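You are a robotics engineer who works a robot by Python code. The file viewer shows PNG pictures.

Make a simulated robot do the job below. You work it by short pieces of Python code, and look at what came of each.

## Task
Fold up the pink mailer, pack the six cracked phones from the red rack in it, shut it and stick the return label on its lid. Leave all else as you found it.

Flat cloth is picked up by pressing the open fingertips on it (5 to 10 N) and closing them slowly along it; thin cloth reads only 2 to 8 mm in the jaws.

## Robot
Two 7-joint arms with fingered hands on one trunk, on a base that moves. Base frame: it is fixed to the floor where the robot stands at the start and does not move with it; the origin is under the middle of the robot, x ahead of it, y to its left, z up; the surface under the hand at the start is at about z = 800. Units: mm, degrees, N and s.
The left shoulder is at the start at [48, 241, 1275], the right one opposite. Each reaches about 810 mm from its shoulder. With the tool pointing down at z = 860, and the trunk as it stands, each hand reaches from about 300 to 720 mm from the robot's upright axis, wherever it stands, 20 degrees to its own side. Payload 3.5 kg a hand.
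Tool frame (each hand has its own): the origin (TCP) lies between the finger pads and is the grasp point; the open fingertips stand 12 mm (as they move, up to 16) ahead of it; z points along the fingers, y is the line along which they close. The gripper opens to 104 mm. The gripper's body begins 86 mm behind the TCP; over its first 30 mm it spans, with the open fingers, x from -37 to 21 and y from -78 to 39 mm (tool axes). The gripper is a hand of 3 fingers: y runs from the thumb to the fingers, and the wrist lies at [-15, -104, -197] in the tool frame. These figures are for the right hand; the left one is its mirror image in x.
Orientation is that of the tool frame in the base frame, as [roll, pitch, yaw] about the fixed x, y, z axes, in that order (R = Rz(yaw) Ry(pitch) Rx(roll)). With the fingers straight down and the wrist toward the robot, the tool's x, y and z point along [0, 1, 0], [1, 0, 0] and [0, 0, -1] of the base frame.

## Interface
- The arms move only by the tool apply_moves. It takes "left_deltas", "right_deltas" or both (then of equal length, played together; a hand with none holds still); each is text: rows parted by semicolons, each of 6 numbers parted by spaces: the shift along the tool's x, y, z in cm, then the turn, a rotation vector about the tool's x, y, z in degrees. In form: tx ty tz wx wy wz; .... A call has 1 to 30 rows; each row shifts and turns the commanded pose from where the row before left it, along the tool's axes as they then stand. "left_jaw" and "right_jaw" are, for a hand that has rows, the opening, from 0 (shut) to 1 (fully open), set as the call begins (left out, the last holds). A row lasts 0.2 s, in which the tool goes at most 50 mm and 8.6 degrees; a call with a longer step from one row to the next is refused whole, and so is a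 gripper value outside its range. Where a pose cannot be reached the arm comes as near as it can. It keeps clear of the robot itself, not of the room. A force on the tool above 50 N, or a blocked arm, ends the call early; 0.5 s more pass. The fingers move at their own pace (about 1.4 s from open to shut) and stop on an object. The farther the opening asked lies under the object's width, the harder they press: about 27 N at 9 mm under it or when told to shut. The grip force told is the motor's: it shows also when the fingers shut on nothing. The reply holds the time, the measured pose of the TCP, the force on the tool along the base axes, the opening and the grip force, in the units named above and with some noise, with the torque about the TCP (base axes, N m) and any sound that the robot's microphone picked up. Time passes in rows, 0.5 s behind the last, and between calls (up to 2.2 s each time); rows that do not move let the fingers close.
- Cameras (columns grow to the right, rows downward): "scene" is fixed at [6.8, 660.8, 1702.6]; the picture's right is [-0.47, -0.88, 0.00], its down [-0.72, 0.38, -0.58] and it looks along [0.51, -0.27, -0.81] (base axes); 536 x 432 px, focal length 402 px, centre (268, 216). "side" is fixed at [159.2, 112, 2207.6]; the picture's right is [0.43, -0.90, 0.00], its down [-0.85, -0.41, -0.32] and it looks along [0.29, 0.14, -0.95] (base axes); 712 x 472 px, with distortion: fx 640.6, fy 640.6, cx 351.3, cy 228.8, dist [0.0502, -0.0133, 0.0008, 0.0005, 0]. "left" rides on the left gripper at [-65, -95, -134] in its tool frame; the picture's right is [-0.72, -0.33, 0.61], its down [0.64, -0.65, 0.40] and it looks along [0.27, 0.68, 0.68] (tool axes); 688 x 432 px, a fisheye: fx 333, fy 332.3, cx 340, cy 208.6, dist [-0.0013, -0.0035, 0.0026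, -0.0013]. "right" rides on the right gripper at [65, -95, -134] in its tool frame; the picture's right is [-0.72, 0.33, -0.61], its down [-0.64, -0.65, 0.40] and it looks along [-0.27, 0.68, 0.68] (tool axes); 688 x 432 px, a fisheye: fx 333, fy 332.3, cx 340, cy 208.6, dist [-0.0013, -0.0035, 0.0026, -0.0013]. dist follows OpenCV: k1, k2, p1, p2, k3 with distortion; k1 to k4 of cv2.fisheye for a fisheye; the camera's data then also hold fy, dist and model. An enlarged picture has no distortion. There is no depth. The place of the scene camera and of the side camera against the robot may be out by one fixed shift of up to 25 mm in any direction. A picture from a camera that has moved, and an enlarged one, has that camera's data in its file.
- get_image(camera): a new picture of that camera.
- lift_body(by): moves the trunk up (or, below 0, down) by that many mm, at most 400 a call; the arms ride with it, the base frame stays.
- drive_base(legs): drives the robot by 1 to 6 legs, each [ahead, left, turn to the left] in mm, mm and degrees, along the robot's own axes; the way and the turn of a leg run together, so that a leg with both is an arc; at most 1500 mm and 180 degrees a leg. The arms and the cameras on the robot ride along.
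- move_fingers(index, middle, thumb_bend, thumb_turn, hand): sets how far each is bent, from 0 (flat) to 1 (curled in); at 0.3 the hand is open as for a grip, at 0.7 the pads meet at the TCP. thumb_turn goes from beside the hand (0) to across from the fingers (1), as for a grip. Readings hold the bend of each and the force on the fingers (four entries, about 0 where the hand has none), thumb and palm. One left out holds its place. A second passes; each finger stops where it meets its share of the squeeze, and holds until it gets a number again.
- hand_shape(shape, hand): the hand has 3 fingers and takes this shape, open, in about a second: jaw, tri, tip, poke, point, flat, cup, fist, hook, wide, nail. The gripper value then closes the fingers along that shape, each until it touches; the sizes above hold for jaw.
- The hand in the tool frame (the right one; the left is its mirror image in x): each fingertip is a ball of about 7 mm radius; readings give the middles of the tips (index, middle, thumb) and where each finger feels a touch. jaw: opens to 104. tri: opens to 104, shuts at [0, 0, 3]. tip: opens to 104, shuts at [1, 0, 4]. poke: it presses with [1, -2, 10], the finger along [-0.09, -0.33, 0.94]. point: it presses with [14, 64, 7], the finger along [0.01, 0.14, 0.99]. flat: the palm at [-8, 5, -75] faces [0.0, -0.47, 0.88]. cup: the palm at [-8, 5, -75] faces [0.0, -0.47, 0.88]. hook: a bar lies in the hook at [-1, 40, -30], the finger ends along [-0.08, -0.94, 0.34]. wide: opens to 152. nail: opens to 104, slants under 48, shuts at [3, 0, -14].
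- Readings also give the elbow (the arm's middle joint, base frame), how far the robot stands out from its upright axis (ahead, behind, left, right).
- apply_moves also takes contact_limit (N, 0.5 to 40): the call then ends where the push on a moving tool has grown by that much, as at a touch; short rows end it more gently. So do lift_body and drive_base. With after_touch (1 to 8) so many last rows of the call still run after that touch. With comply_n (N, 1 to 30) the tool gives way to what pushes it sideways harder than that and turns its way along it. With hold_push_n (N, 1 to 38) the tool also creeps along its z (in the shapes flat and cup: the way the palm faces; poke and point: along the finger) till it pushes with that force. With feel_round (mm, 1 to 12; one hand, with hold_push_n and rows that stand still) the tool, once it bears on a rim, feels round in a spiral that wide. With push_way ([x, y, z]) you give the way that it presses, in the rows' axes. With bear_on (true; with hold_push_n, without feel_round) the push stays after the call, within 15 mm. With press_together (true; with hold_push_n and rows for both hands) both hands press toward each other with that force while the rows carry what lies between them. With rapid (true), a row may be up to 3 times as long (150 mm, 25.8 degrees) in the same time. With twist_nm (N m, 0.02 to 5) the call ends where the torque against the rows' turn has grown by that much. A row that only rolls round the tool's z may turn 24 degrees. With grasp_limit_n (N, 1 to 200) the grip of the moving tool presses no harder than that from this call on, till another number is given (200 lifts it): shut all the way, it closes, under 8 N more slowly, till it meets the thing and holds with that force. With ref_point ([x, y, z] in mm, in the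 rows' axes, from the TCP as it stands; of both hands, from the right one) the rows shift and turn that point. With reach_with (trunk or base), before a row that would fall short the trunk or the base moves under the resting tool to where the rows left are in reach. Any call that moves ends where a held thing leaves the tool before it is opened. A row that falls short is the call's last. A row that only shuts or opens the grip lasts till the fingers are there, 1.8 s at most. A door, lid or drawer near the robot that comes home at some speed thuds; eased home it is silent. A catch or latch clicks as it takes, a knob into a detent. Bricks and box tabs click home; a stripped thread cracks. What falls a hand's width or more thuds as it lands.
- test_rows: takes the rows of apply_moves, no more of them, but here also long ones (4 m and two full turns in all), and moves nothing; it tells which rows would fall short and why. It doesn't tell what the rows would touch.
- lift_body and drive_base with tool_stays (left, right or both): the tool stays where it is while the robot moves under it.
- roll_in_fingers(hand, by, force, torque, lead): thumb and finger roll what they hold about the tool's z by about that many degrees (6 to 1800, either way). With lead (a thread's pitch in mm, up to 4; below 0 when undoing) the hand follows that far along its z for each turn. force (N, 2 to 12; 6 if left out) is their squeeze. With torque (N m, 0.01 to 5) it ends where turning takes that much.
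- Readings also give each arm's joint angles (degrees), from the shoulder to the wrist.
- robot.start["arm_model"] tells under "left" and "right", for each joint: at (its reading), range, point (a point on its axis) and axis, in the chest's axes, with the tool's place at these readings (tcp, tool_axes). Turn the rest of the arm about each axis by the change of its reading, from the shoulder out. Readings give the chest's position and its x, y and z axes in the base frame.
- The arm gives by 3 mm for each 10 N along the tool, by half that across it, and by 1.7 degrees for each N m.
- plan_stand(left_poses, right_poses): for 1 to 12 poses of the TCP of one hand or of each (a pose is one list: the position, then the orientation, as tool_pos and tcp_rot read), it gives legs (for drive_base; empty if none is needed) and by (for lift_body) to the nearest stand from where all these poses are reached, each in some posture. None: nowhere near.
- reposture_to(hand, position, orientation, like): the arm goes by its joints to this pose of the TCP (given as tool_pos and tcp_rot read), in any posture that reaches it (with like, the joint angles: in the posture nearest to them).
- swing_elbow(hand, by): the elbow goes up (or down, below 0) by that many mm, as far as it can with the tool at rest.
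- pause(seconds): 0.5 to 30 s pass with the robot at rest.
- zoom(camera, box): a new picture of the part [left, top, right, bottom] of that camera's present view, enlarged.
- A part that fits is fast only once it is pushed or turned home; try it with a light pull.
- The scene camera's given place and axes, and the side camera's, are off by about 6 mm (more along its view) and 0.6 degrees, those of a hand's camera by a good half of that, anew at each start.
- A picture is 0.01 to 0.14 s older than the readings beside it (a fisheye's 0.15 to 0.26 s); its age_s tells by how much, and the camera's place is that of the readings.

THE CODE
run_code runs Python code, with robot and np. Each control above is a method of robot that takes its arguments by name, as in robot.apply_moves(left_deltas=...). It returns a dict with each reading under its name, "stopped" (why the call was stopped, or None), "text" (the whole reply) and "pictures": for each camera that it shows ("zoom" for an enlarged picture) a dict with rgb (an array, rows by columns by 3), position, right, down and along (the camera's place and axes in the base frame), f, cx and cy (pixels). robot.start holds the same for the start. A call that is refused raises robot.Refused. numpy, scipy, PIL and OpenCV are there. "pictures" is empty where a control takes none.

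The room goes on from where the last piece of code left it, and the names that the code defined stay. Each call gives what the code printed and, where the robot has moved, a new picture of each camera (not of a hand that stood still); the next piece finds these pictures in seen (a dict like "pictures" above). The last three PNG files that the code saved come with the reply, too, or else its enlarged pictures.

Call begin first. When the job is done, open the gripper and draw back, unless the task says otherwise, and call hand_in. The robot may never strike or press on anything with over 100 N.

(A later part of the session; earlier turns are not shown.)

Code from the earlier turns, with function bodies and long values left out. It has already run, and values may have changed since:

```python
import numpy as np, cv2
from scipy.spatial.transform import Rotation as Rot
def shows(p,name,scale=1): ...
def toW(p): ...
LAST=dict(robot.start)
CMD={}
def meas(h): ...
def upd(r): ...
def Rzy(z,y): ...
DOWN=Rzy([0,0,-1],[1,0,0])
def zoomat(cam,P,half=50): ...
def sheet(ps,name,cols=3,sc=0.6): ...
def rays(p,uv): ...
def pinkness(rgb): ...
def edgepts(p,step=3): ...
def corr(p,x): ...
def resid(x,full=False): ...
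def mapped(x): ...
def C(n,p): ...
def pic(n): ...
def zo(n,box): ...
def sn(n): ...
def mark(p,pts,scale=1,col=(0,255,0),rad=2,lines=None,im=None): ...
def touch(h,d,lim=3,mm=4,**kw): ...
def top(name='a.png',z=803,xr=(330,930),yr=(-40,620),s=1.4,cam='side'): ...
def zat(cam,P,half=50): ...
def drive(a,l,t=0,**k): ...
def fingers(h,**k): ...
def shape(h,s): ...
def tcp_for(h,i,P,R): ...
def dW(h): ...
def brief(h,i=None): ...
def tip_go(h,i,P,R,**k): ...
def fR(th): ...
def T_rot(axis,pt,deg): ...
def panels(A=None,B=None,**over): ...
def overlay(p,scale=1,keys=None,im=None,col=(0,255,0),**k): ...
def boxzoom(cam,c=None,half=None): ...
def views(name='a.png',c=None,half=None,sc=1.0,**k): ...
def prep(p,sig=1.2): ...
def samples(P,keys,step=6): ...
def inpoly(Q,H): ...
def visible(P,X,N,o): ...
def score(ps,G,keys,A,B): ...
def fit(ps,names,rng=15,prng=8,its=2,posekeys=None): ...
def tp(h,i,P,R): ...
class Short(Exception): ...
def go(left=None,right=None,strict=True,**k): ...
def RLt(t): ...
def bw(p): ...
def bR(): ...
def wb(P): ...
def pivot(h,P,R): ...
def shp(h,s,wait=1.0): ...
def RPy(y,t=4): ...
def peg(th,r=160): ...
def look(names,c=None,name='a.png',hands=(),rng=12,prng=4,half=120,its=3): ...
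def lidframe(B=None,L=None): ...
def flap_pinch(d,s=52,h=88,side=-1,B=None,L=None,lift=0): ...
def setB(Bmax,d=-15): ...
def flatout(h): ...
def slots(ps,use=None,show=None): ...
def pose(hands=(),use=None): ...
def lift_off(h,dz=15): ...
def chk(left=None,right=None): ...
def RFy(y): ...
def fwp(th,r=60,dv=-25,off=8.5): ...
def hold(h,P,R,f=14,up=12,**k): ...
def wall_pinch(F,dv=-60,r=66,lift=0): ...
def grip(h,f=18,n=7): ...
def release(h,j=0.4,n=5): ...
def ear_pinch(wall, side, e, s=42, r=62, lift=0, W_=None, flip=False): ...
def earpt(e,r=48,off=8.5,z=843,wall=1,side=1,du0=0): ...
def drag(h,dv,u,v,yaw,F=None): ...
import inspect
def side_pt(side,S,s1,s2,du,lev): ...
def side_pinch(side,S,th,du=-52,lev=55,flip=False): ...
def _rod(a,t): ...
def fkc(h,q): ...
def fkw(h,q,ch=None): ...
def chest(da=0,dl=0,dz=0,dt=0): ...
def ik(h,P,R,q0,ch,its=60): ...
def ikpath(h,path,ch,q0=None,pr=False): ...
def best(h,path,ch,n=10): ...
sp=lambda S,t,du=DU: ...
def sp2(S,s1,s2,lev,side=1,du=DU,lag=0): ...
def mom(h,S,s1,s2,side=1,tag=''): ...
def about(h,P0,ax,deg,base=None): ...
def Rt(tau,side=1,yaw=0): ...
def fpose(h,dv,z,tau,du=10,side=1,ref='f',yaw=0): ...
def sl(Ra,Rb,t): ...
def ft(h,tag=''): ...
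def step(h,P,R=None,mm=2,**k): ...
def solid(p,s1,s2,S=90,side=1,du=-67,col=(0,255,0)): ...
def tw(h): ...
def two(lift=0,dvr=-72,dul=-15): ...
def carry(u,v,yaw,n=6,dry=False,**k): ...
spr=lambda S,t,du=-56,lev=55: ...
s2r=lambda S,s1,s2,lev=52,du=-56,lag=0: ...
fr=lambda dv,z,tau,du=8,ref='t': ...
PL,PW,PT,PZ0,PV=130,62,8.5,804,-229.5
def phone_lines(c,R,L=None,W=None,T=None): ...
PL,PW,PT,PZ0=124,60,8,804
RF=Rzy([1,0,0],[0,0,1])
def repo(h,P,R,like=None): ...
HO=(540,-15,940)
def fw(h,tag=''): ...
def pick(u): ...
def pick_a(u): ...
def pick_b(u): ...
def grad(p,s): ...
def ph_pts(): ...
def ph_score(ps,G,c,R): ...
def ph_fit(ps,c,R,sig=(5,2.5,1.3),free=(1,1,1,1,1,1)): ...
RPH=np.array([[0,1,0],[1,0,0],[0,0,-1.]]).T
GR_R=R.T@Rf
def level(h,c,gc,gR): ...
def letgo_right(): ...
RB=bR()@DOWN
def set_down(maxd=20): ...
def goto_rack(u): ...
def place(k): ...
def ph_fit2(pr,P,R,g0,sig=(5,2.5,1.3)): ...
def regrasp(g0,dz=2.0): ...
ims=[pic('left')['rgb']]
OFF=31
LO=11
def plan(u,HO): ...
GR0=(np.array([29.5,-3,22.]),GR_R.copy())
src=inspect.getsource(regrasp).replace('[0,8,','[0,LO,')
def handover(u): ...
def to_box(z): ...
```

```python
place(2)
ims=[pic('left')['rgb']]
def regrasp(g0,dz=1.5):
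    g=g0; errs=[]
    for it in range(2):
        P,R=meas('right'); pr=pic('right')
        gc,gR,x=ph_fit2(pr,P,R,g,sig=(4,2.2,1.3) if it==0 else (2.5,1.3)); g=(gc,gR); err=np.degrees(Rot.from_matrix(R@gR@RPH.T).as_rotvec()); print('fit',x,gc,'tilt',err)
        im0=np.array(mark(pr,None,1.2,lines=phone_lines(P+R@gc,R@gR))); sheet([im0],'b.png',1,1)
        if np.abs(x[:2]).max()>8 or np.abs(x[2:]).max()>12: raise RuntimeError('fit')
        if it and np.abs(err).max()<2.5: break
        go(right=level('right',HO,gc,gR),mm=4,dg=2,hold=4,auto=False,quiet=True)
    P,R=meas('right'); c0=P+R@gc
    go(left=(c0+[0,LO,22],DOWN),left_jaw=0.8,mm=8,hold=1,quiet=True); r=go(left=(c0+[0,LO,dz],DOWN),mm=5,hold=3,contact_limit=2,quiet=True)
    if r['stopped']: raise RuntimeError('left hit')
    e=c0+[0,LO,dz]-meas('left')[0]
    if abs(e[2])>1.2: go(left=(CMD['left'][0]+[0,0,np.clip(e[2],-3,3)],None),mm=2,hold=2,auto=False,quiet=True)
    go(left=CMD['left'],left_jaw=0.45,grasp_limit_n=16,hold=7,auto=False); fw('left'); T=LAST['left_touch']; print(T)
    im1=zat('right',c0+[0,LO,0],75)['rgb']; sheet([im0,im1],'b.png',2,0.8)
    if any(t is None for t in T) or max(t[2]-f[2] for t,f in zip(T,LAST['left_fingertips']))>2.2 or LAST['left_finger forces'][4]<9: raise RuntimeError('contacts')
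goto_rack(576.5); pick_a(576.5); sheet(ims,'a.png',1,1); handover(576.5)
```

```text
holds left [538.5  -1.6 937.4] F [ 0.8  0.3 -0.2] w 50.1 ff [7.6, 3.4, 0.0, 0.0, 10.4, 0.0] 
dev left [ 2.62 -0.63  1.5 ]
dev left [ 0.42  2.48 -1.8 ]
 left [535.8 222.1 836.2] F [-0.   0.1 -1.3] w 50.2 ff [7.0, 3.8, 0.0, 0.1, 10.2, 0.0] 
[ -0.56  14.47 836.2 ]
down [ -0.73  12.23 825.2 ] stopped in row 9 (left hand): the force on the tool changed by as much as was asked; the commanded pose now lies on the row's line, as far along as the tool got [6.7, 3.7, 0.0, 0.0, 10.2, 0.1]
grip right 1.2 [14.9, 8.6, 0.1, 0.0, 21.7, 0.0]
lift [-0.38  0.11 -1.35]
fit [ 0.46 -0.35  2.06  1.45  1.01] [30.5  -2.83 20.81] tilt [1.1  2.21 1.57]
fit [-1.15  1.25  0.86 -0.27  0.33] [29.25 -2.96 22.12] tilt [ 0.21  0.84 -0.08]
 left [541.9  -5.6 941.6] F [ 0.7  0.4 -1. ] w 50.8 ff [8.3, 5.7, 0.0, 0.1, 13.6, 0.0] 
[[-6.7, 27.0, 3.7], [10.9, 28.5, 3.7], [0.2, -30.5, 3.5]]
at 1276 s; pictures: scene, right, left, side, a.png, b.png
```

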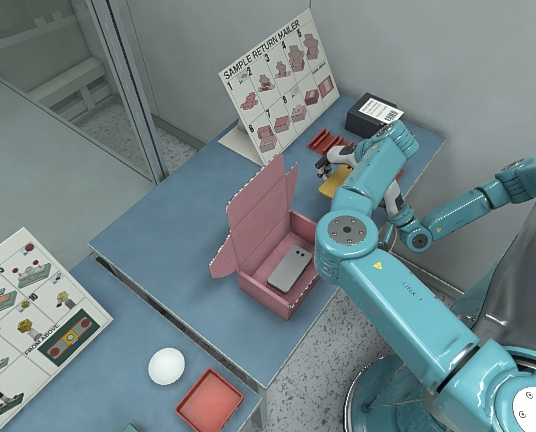

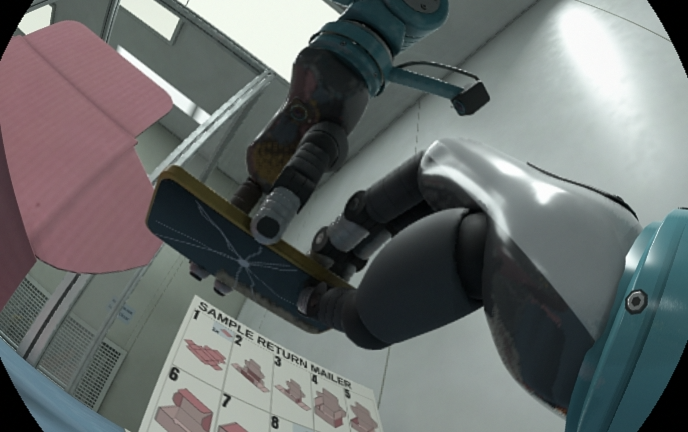

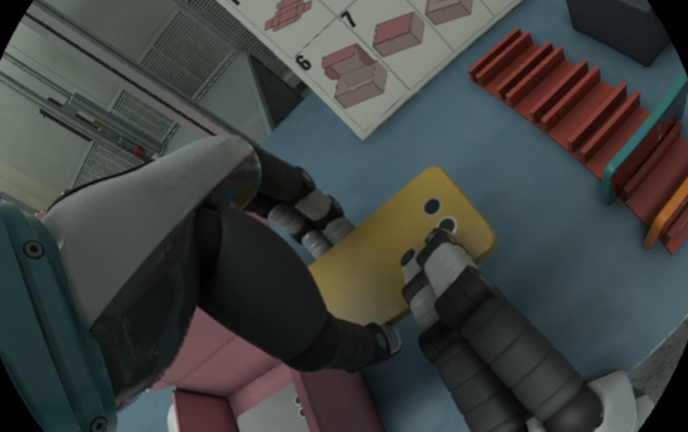

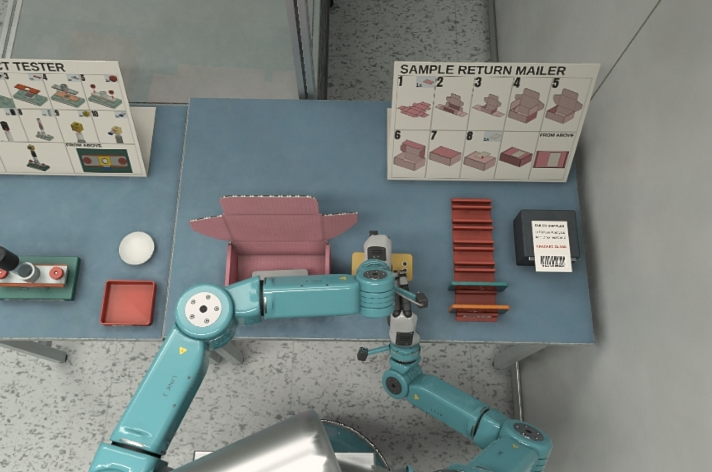

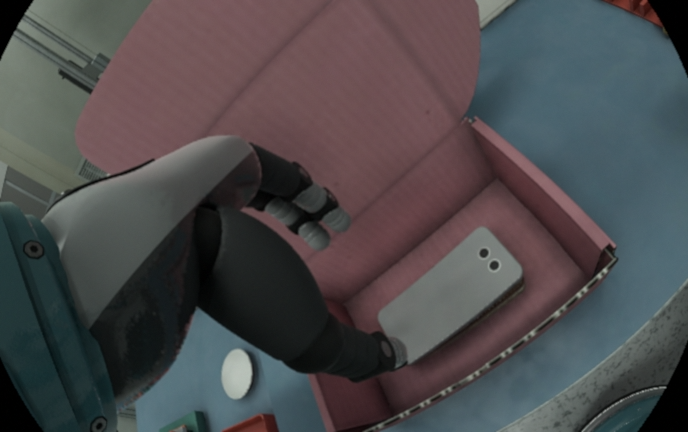

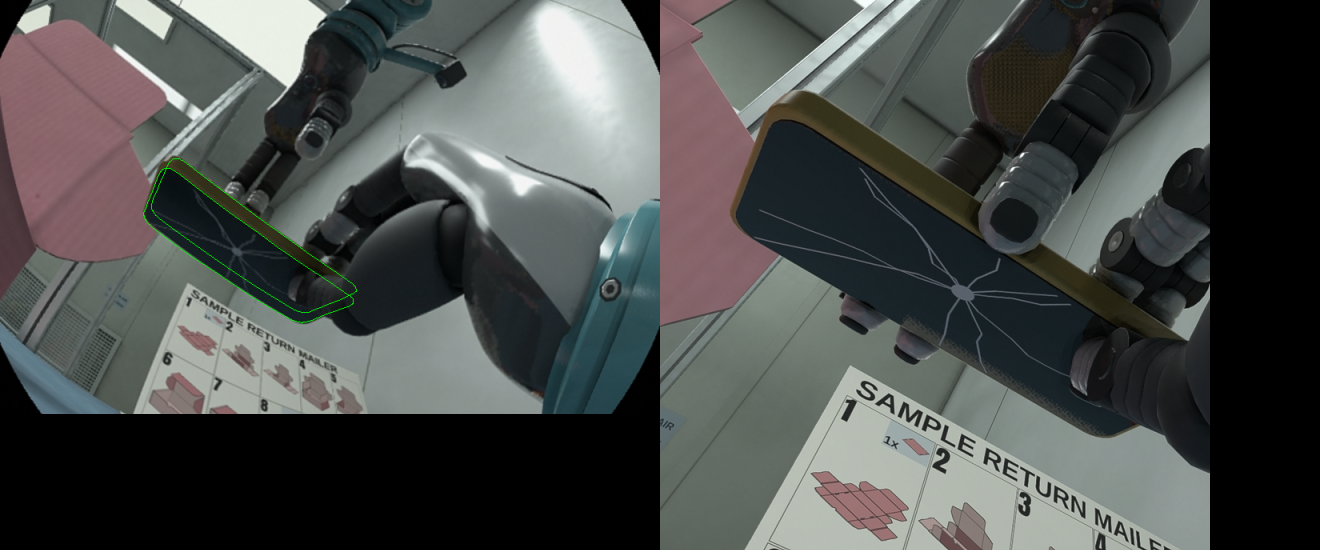

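```python
place(3)
sheet([pic('left')['rgb']],'a.png',1,1)
for u in (526.5,476.5):
    Rp,_=plan(u,HO); print(u,ikpath('right',Rp,chest())[:2])
Rp,_=plan(526.5,HO)
chk(right=[(np.array([560,-170,960.]),sl(DOWN,RF,0.3))]+Rp[:4]+[level('right',HO,*GR0)])
goto_rack(526.5); pick_a(526.5); handover(526.5)
```

```text
holds left [541.8  -5.5 941.3] F [-0.5  0.2 -0.1] w 50.9 ff [6.8, 5.6, 0.0, 0.0, 12.5, 0.0] 
 left [536.7 219.1 846.1] F [-0.2  0.8 -1.5] w 50.8 ff [6.8, 5.9, 0.0, 0.1, 12.7, 0.0] 
[  0.36  11.5  846.1 ]
down [ -0.56  12.6  834.8 ] stopped in row 8 (left hand): the force on the tool changed by as much as was asked; the commanded pose now lies on the row's line, as far along as the tool got [6.3, 5.0, 0.0, 0.0, 11.3, 0.0]
526.5 (np.float64(0.019231692686681484), np.float64(7.782036721035382))
476.5 (np.float64(0.025004839127786713), np.float64(3.445956251053957))
grip right 0.1 [14.9, 8.6, 0.0, 0.1, 23.4, 0.0]
lift [ 0.19  0.52 -1.37]
dev right [2.01 1.17 3.44]
fit [1.27 2.1  1.33 2.65 2.22] [31.7  -2.13 22.67] tilt [2.21 1.04 2.73]
fit [-0.37 -0.04 -0.65  0.03 -0.47] [31.32 -2.15 22.64] tilt [-0.23 -0.88 -0.36]
 left [541.9  -3.1 943.2] F [-1.7  0.6  0.6] w 51.5 ff [7.6, 5.2, 0.0, 0.0, 13.8, 0.0] 
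[[-4.4, 28.3, 4.4], [10.2, 29.7, 4.4], [-0.6, -29.4, 3.1]]
at 1320 s; pictures: scene, right, side, a.png, b.png
```

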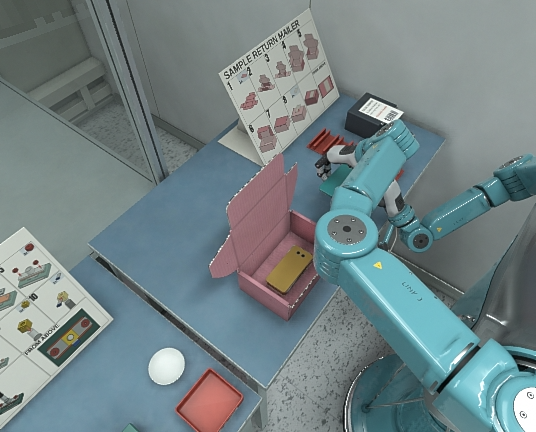

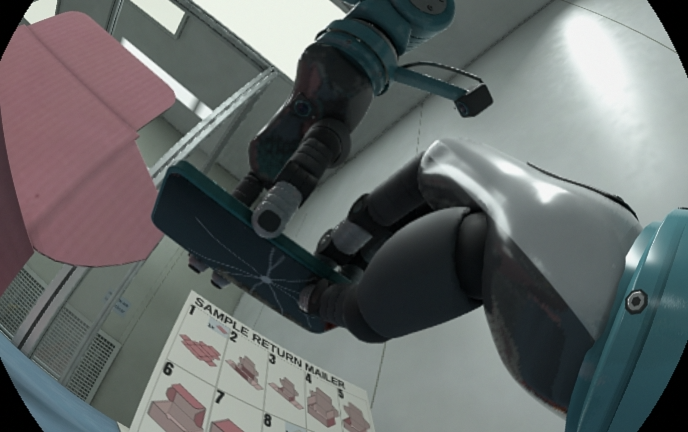

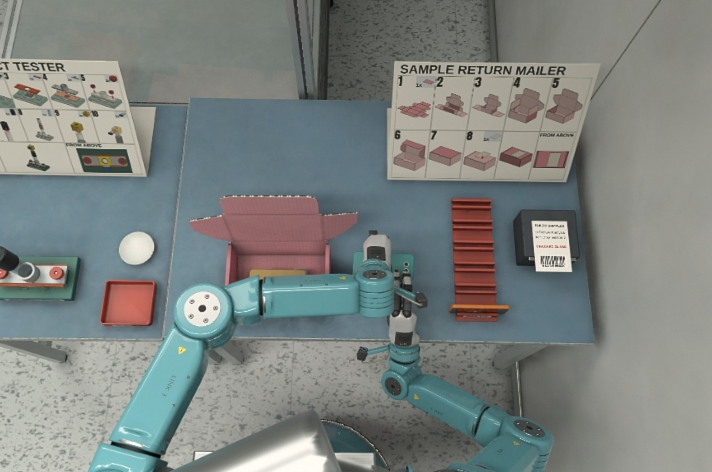

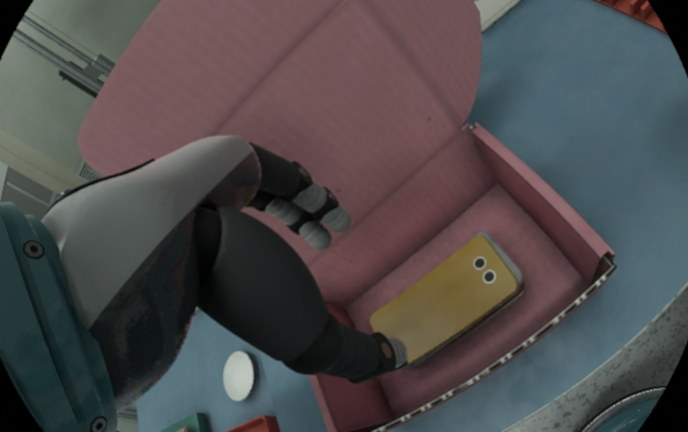

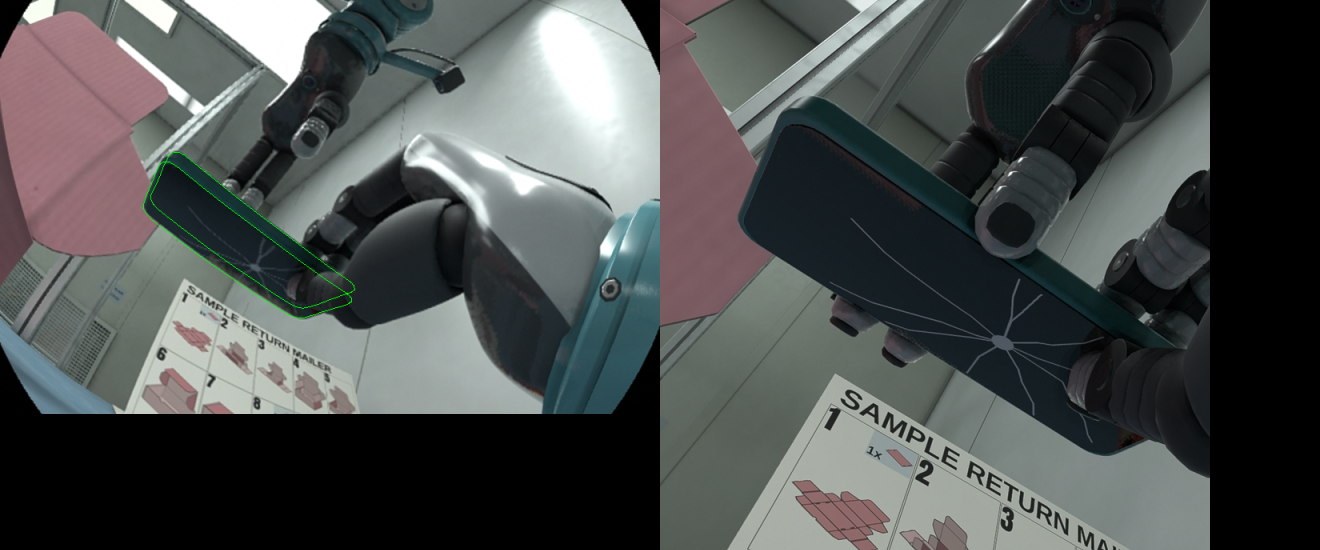

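```python
place(4)
sheet([pic('left')['rgb']],'a.png',1,1)
_plan=plan
def plan(u,HO):
    Rp,_=_plan(u,HO)
    if u<500:
        g=Rp[1][0]; Rp[2]=(g+[35,20,60],DOWN); Rp[3]=(Rp[3][0]+[35,0,-15],Rp[3][1])
    return Rp,None
Rp,_=plan(476.5,HO)
chk(right=[(np.array([560,-170,960.]),sl(DOWN,RF,0.3))]+Rp[:4]+[level('right',HO,*GR0)])
goto_rack(476.5); pick_a(476.5); handover(476.5)
```

```text
holds left [542.1  -3.1 942.8] F [0.4 0.4 0.5] w 51.5 ff [7.7, 5.5, 0.0, 0.1, 13.1, 0.1] 
 left [536.  219.7 852.4] F [ 0.5 -0.3 -0.9] w 51.4 ff [7.5, 5.8, 0.0, 0.0, 13.3, 0.0] 
[ -0.33  12.15 852.4 ]
down [ -0.39  10.63 843.5 ] stopped in row 8 (left hand): the force on the tool changed by as much as was asked; the commanded pose now lies on the row's line, as far along as the tool got [7.9, 5.8, 0.1, 0.0, 13.9, 0.0]
grip right 4.6 [13.4, 7.1, 0.0, 0.0, 20.0, 0.0]
lift [-0.28 -0.23 -1.27]
fit [ 5.19 -2.02  0.84 -1.31  2.43] [34.52 -1.81 21.03] tilt [ 2.58  1.07 -1.24]
fit [ 0.18  0.05  0.25 -4.43  1.24] [33.27 -1.16 23.71] tilt [ 1.72  0.22 -4.54]
 left [539.7  -3.6 941.9] F [-1.  -1.1  0.6] w 51.4 ff [9.4, 4.0, 0.1, 0.1, 13.6, 0.1] 
[[-6.0, 28.3, 4.0], [11.4, 27.1, 3.7], [0.5, -30.5, 2.4]]
at 1369 s; pictures: scene, right, side, a.png, b.png
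```

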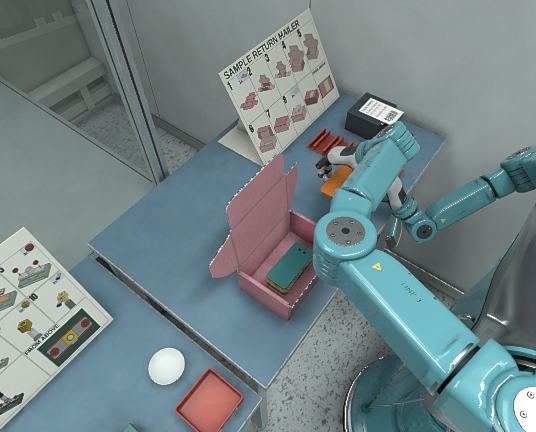

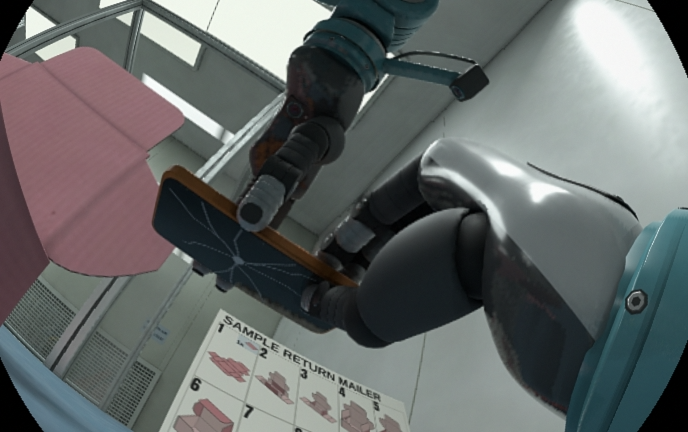

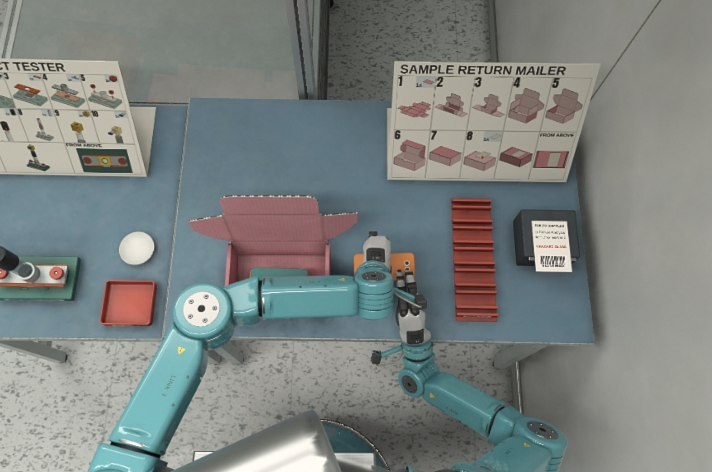

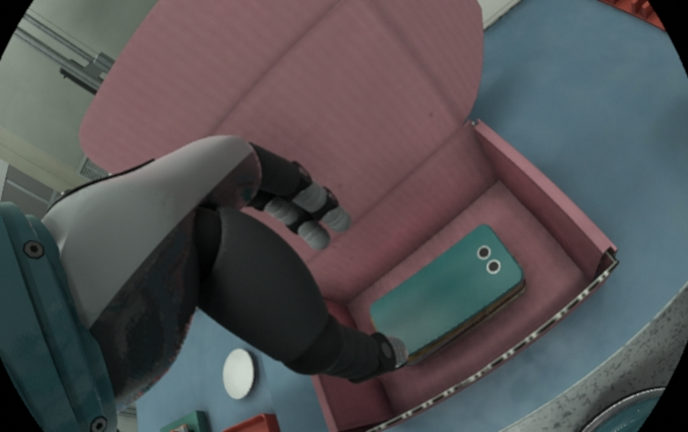

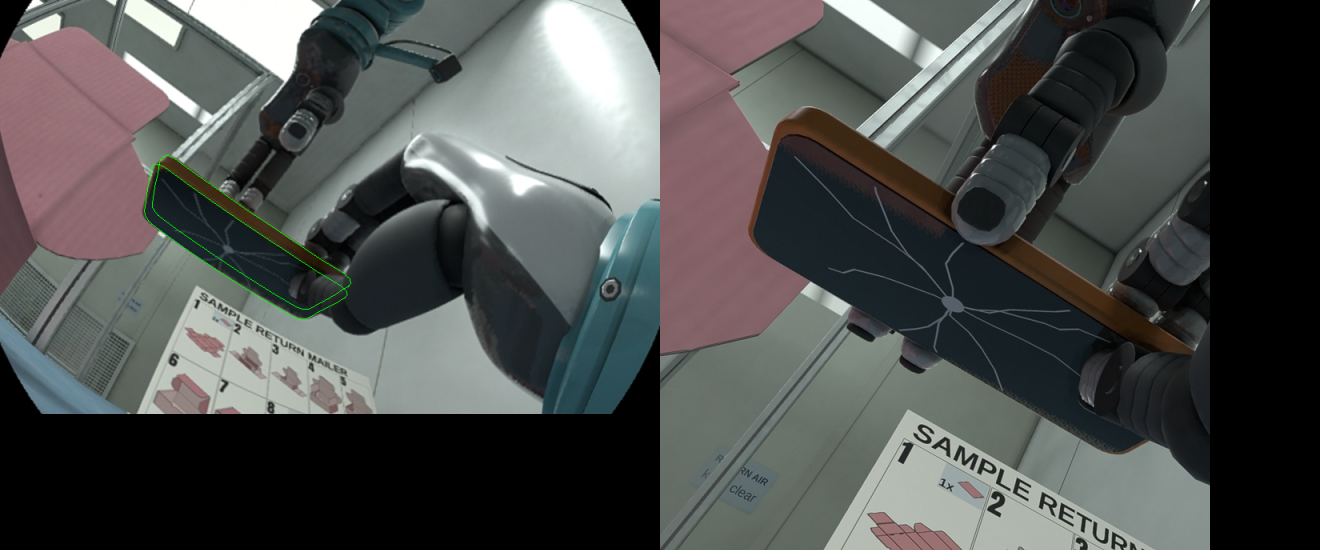

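```python
place(5)
w=[(np.array([515,400,950.]),DOWN)]; chk(left=w); go(left=w,hold=2)
look(['u','v','yaw','F','B','L','dL','dR','T'],name='a.png',hands=('left',),rng=5,prng=3)
c=zat('side',[850,-240,930],95); shows(c,'b.png',2.0)
```

```text
holds left [539.1  -3.1 941.7] F [ 1.   0.5 -0.3] w 51.4 ff [9.2, 4.4, 0.0, 0.0, 13.5, 0.0] 
 left [536.4 219.2 860.7] F [ 0.3 -0.3 -1.3] w 51.4 ff [9.2, 4.2, 0.0, 0.0, 13.3, 0.1] 
[  0.09  11.63 860.7 ]
down [  0.14  11.27 851.  ] stopped in row 8 (left hand): the force on the tool changed by as much as was asked; the commanded pose now lies on the row's line, as far along as the tool got [9.7, 4.3, 0.1, 0.1, 13.8, 0.1]
dev left [-0.89  2.54 -1.4 ]
dev left [ 3.36 -1.25 -0.3 ]
{'u': 535.5, 'v': 207.0, 'yaw': 0.6, 'z': 801.7} {'F': 87.4, 'B': 86.1, 'L': -1.1, 'T': -0.9, 'eFL': 84.4, 'eFR': 78.1, 'eBL': 80.0, 'eBR': 84.8, 'dL': -1.7, 'dR': -15.3, 'SL': 90.9, 'SR': 88.8, 's1L': 85, 's1R': 88, 's2L': 95, 's2R': 92}
at 1389 s; pictures: scene, right, left, side, a.png, b.png
```

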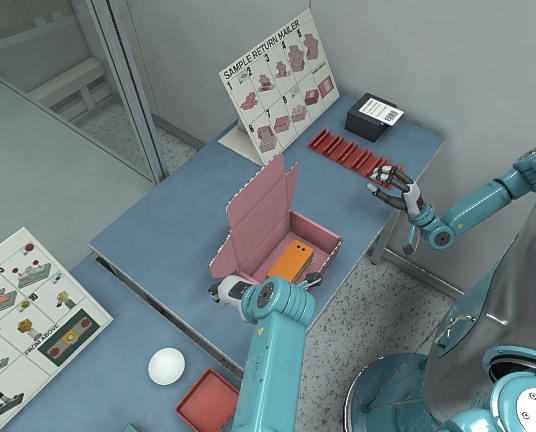

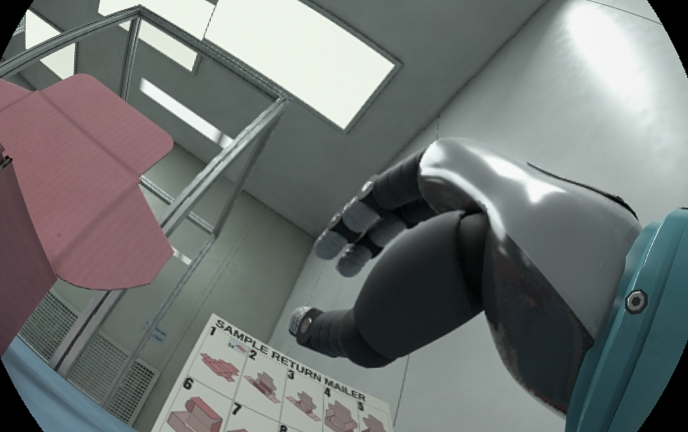

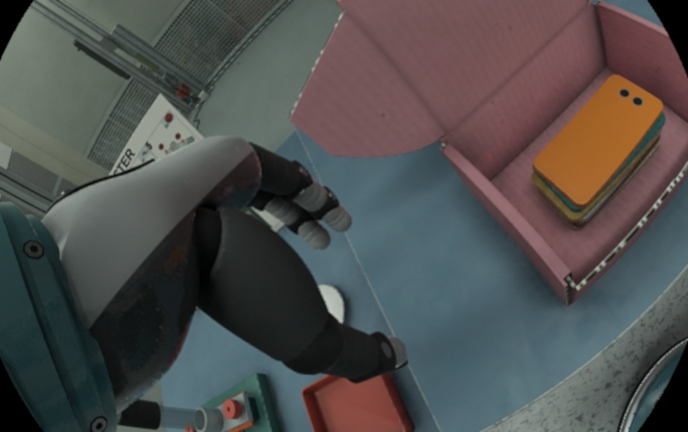

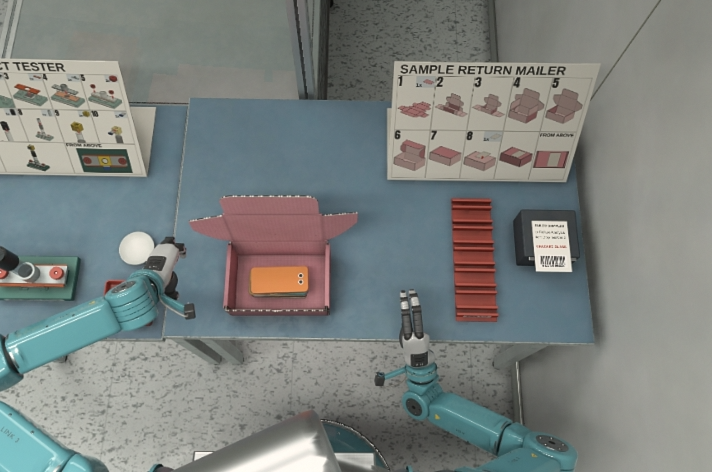

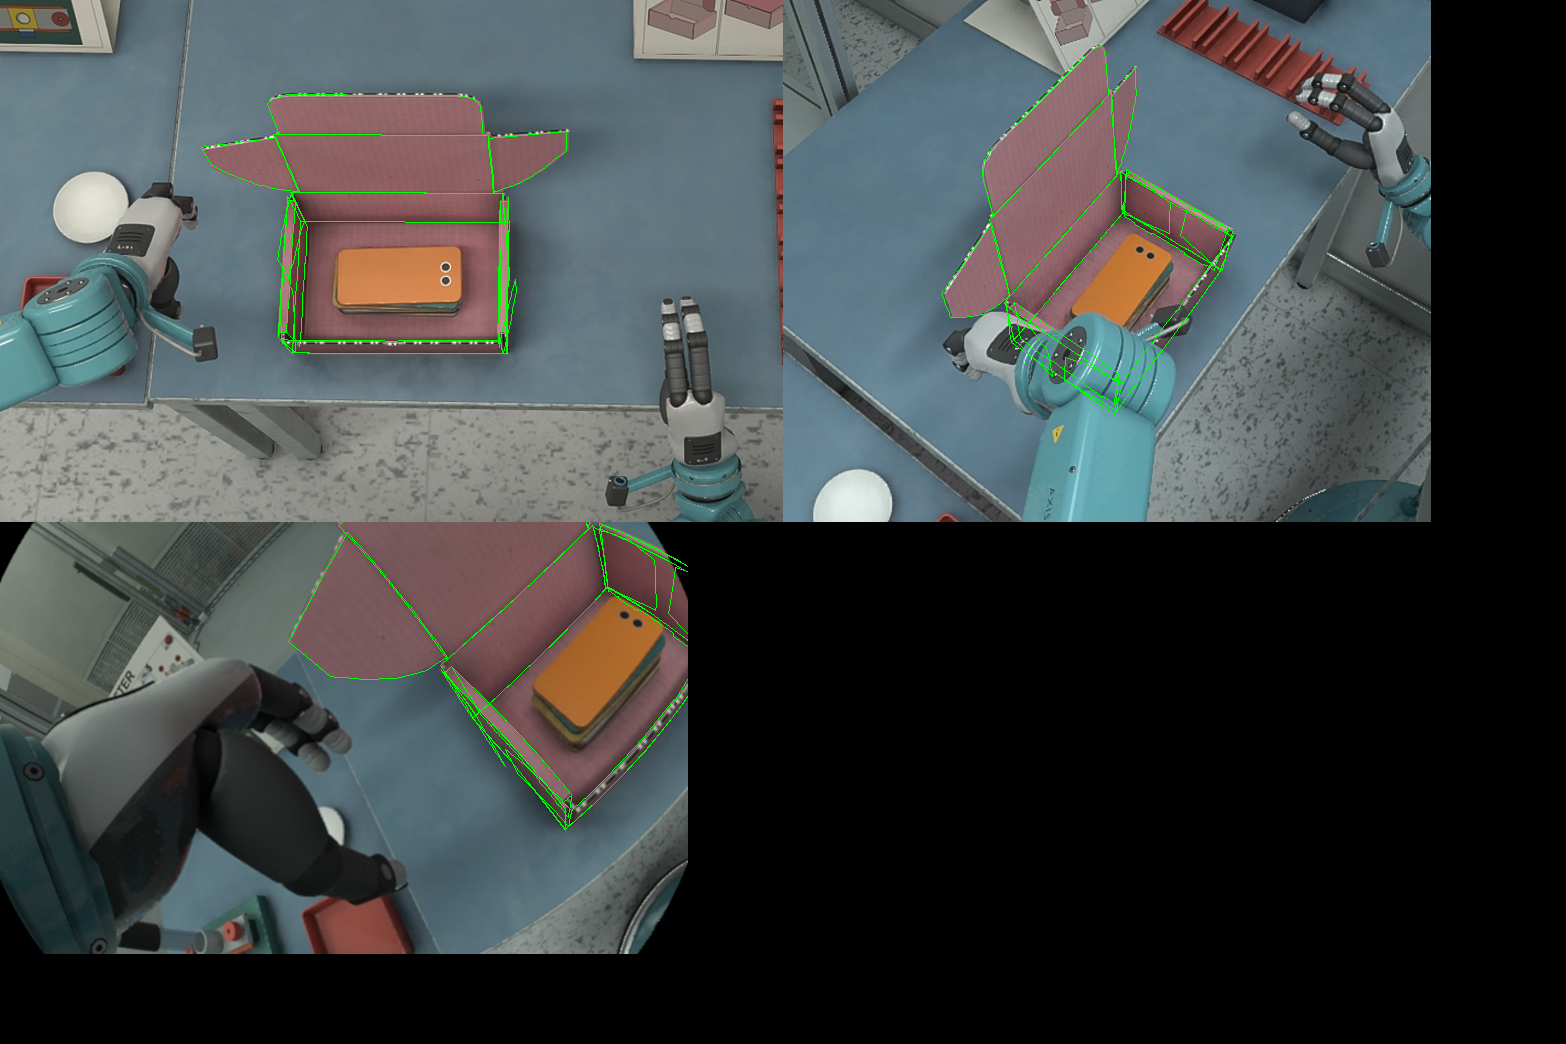

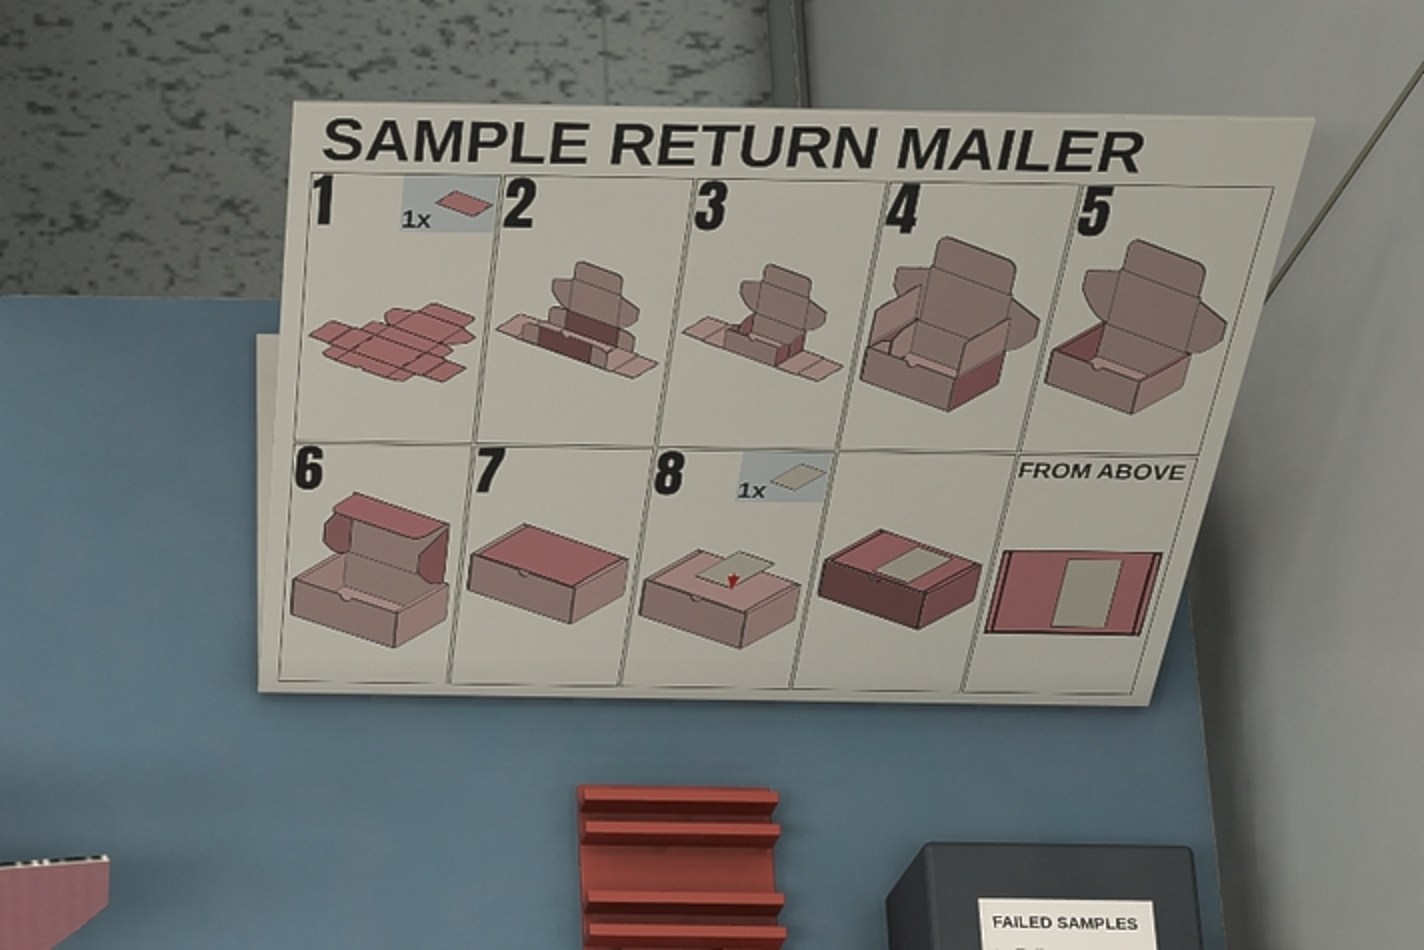

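```python
import inspect
a=pic('scene'); b=pic('side'); c=pic('left'); d=pic('right')
sheet([a['rgb'],b['rgb'],c['rgb'],d['rgb']],'a.png',2,1)
z1=zat('scene',[560,207,950],110); z2=zat('side',[560,207,950],150)
sheet([z1['rgb'],z2['rgb']],'b.png',2,1)
print(LAST['left_joint angles'],LAST['right_joint angles'])
print(robot.start['arm_model']['right'])
```

```text
[93.8, 64.6, -95.0, 127.2, 48.4, -69.5, 71.6] [21.4, 47.8, -72.6, 100.9, -112.2, -85.1, 135.7]
{'at': [71.32, 20.82, -78.83, 88.65, 34.23, -77.01, 68.77], 'range': [[-66.0, 170.0], [-23.0, 147.0], [-147.0, 147.0], [2.0, 144.0], [-164.0, 164.0], [-115.0, 115.0], [-172.0, 172.0]], 'point': [[20.0, -173.5, 0.0], [20.0, -240.5, 0.0], [100.1, -272.7, -27.1], [298.3, -321.4, -88.2], [360.3, -251.3, -91.1], [438.5, -79.3, -78.9], [474.9, -79.3, -120.1]], 'axis': [[0.0, -1.0, 0.0], [-0.3204, 0.0, -0.9473], [0.8854, -0.3555, -0.2994], [0.2491, -0.181, 0.9514], [0.4131, 0.9084, 0.0647], [0.6986, -0.3617, 0.6173], [0.6621, -0.0004, -0.7495]], 'slides': [False, False, False, False, False, False, False], 'tcp': [557.9, -64.3, -267.4], 'tool_axes': [[-0.0001, 1.0, -0.0006], [0.997, 0.0002, 0.0777], [0.0777, -0.0006, -0.997]]}
at 1389 s; pictures: a.png, b.png
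```

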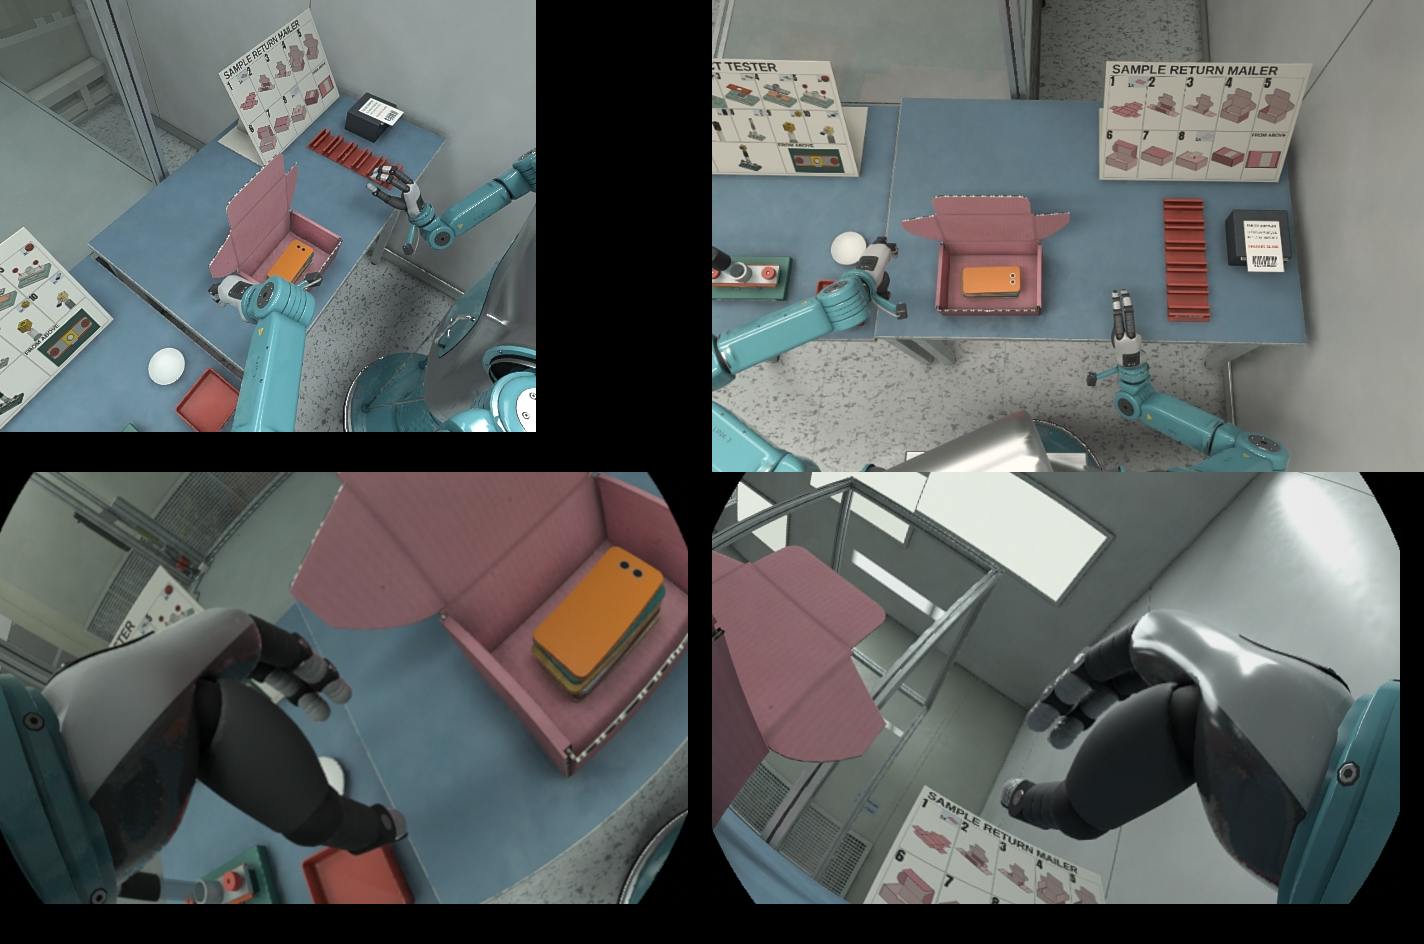

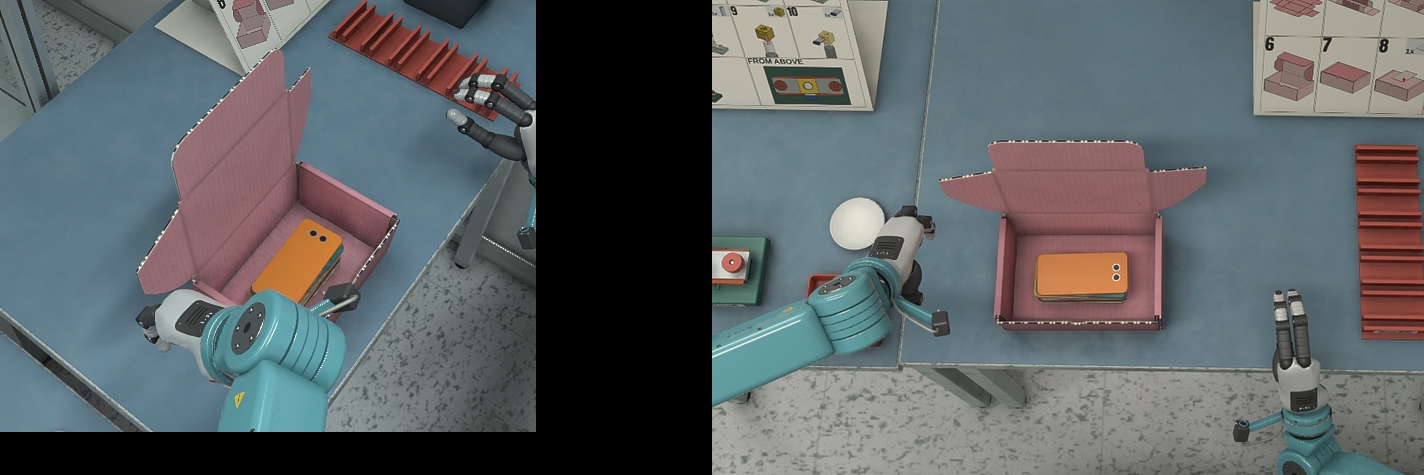

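```python
print({k:v for k,v in LAST.items() if 'stand' in k or 'robot' in k or 'chest' in k})
print(LAST['text'][-900:])
def flap2(d,side,s=52,h=88,B=None,L=None,lift=0,gam=0,yawoff=0):
    o,up,back,lf=lidframe(B,L); t=np.radians(d)
    dirn=side*lf*np.cos(t)-back*np.sin(t); n=back*np.cos(t)+side*lf*np.sin(t)
    g=np.radians(gam); z=-up*np.cos(g)-dirn*np.sin(g)
    R=Rzy(z,-n)
    return (o+up*h+side*97*lf+s*dirn-z*lift, R)
for da in (0,60,110):
  for dz in (0,100,200):
    ch=chest(da,60,dz)
    out=[]
    for h,side in (('left',1),('right',-1)):
        pre=[(flap2(92,side)[0],sl(DOWN,flap2(92,side)[1],t)) for t in np.linspace(0,1,5)]
        q0=[71.32, 20.82, -78.83, 88.65, 34.23, -77.01, 68.77]
        E,M,qs=ikpath(h,pre,ch,q0)
        res=[]
        q=qs[-1]
        for d in (92,70,50,30,10,-10):
            q,e,m=ik(h,*flap2(d,side),q,ch); res.append((d,round(e),round(m)))
        q=qs[-1]
        for L in (20,40,55):
            q,e,m=ik(h,*flap2(92,side,L=L),q,ch); res.append(('L',L,round(e),round(m)))
        print(da,dz,h,res)
```

```text
{'robot x, y, heading': [-29.9, 147.8, 24.7], 'stands out': [550.0, 240.0, 564.0, 518.0], 'chest position': [17.0, 170.9, 1195.2], 'chest axes': [[0.9009, 0.412, -0.1364], [-0.4158, 0.9094, 0.0002], [0.1242, 0.0566, 0.9906]]}
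5.0, 127.2, 48.4, -69.5, 71.6]
left_elbow: [-32.2, 698.9, 1178.3]
right_tool_pos: [458.7, 146.5, 937.9]
right_tcp_rot: [86.6, -0.4, 123.3]
right_force: [-0.2, -0.2, -1.0]
right_mean force: [-0.12, 0.25, 0.19]
right_torque: [0.0, 0.01, 0.01]
right_gripper_width: 31.3
right_gripper_force: 0.1
right_shape: jaw
right_bend: [0.59, 0.59, 0.58, 1.0]
right_finger forces: [0.0, 0.1, 0.0, 0.1, 0.0, 0.1]
right_fingertips: [[5.7, 21.4, 4.0], [-11.7, 21.7, 3.6], [0.6, -24.2, 3.4]]
right_joint angles: [21.4, 47.8, -72.6, 100.9, -112.2, -85.1, 135.7]
right_elbow: [276.2, -200.3, 977.2]
left joints allow a turn about the tool's z of: [220.0, -110.0]
trunk travel left (down, up): [-288.0, 466.0]
robot x, y, heading: [-29.9, 147.8, 24.7]
stands out: [550.0, 240.0, 564.0, 518.0]
chest position: [17.0, 170.9, 1195.2]
chest axes: [[0.9009, 0.412, -0.1364], [-0.4158, 0.9094, 0.0002], [0.1242, 0.0566, 0.9906]]
0 0 left [(92, 0, 38), (70, 0, 24), (50, 0, 10), (30, 23, 0), (10, 49, 0), (-10, 63, 0), ('L', 20, 0, 36), ('L', 40, 0, 19), ('L', 55, 0, 15)]
0 0 right [(92, 0, 37), (70, 0, 23), (50, 0, 8), (30, 26, 0), (10, 51, 0), (-10, 67, 0), ('L', 20, 0, 38), ('L', 40, 0, 20), ('L', 55, 0, 16)]
0 100 left [(92, 0, 41), (70, 0, 26), (50, 20, 2), (30, 51, 2), (10, 70, 0), (-10, 85, 0), ('L', 20, 0, 49), ('L', 40, 0, 35), ('L', 55, 0, 35)]
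0 100 right [(92, 0, 40), (70, 0, 24), (50, 26, 0), (30, 56, 0), (10, 74, 0), (-10, 93, 0), ('L', 20, 0, 51), ('L', 40, 0, 36), ('L', 55, 0, 36)]
0 200 left [(92, 0, 21), (70, 38, 21), (50, 70, 18), (30, 99, 10), (10, 122, 5), (-10, 140, 4), ('L', 20, 0, 49), ('L', 40, 0, 54), ('L', 55, 0, 51)]
0 200 right [(92, 2, 16), (70, 42, 17), (50, 76, 17), (30, 107, 9), (10, 131, 4), (-10, 153, 2), ('L', 20, 0, 46), ('L', 40, 0, 52), ('L', 55, 0, 52)]
60 0 left [(92, 0, 43), (70, 0, 30), (50, 0, 19), (30, 0, 7), (10, 21, 0), (-10, 68, 0), ('L', 20, 0, 21), ('L', 40, 0, 6), ('L', 55, 0, 4)]
60 0 right [(92, 0, 42), (70, 0, 29), (50, 0, 18), (30, 0, 6), (10, 32, 0), (-10, 67, 0), ('L', 20, 0, 23), ('L', 40, 0, 8), ('L', 55, 0, 5)]
60 100 left [(92, 0, 46), (70, 0, 32), (50, 0, 20), (30, 0, 6), (10, 22, 1), (-10, 36, 0), ('L', 20, 0, 34), ('L', 40, 0, 23), ('L', 55, 0, 25)]
60 100 right [(92, 0, 46), (70, 0, 31), (50, 0, 19), (30, 2, 4), (10, 23, 0), (-10, 37, 0), ('L', 20, 0, 35), ('L', 40, 0, 24), ('L', 55, 0, 25)]
60 200 left [(92, 0, 46), (70, 0, 33), (50, 16, 5), (30, 45, 5), (10, 68, 5), (-10, 85, 0), ('L', 20, 0, 53), ('L', 40, 0, 45), ('L', 55, 0, 50)]
60 200 right [(92, 0, 44), (70, 0, 32), (50, 23, 0), (30, 52, 0), (10, 76, 0), (-10, 98, 0), ('L', 20, 0, 55), ('L', 40, 0, 46), ('L', 55, 0, 51)]
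110 0 left [(92, 0, 34), (70, 0, 34), (50, 0, 24), (30, 0, 14), (10, 0, 5), (-10, 9, 0), ('L', 20, 0, 10), ('L', 40, 26, 0), ('L', 55, 29, 0)]
110 0 right [(92, 0, 35), (70, 0, 33), (50, 0, 23), (30, 0, 13), (10, 0, 4), (-10, 14, 0), ('L', 20, 0, 11), ('L', 40, 19, 0), ('L', 55, 23, 0)]
110 100 left [(92, 0, 45), (70, 0, 37), (50, 0, 26), (30, 0, 15), (10, 0, 6), (-10, 9, 0), ('L', 20, 0, 22), ('L', 40, 0, 14), ('L', 55, 0, 18)]
110 100 right [(92, 0, 46), (70, 0, 36), (50, 0, 25), (30, 0, 14), (10, 0, 5), (-10, 16, 0), ('L', 20, 0, 24), ('L', 40, 0, 15), ('L', 55, 0, 18)]
110 200 left [(92, 0, 53), (70, 0, 38), (50, 0, 26), (30, 5, 4), (10, 28, 4), (-10, 46, 0), ('L', 20, 0, 41), ('L', 40, 0, 36), ('L', 55, 0, 43)]
110 200 right [(92, 0, 52), (70, 0, 37), (50, 0, 25), (30, 8, 8), (10, 28, 8), (-10, 42, 0), ('L', 20, 0, 43), ('L', 40, 0, 37), ('L', 55, 0, 43)]
at 1389 s; pictures: none, as the robot has not moved
```

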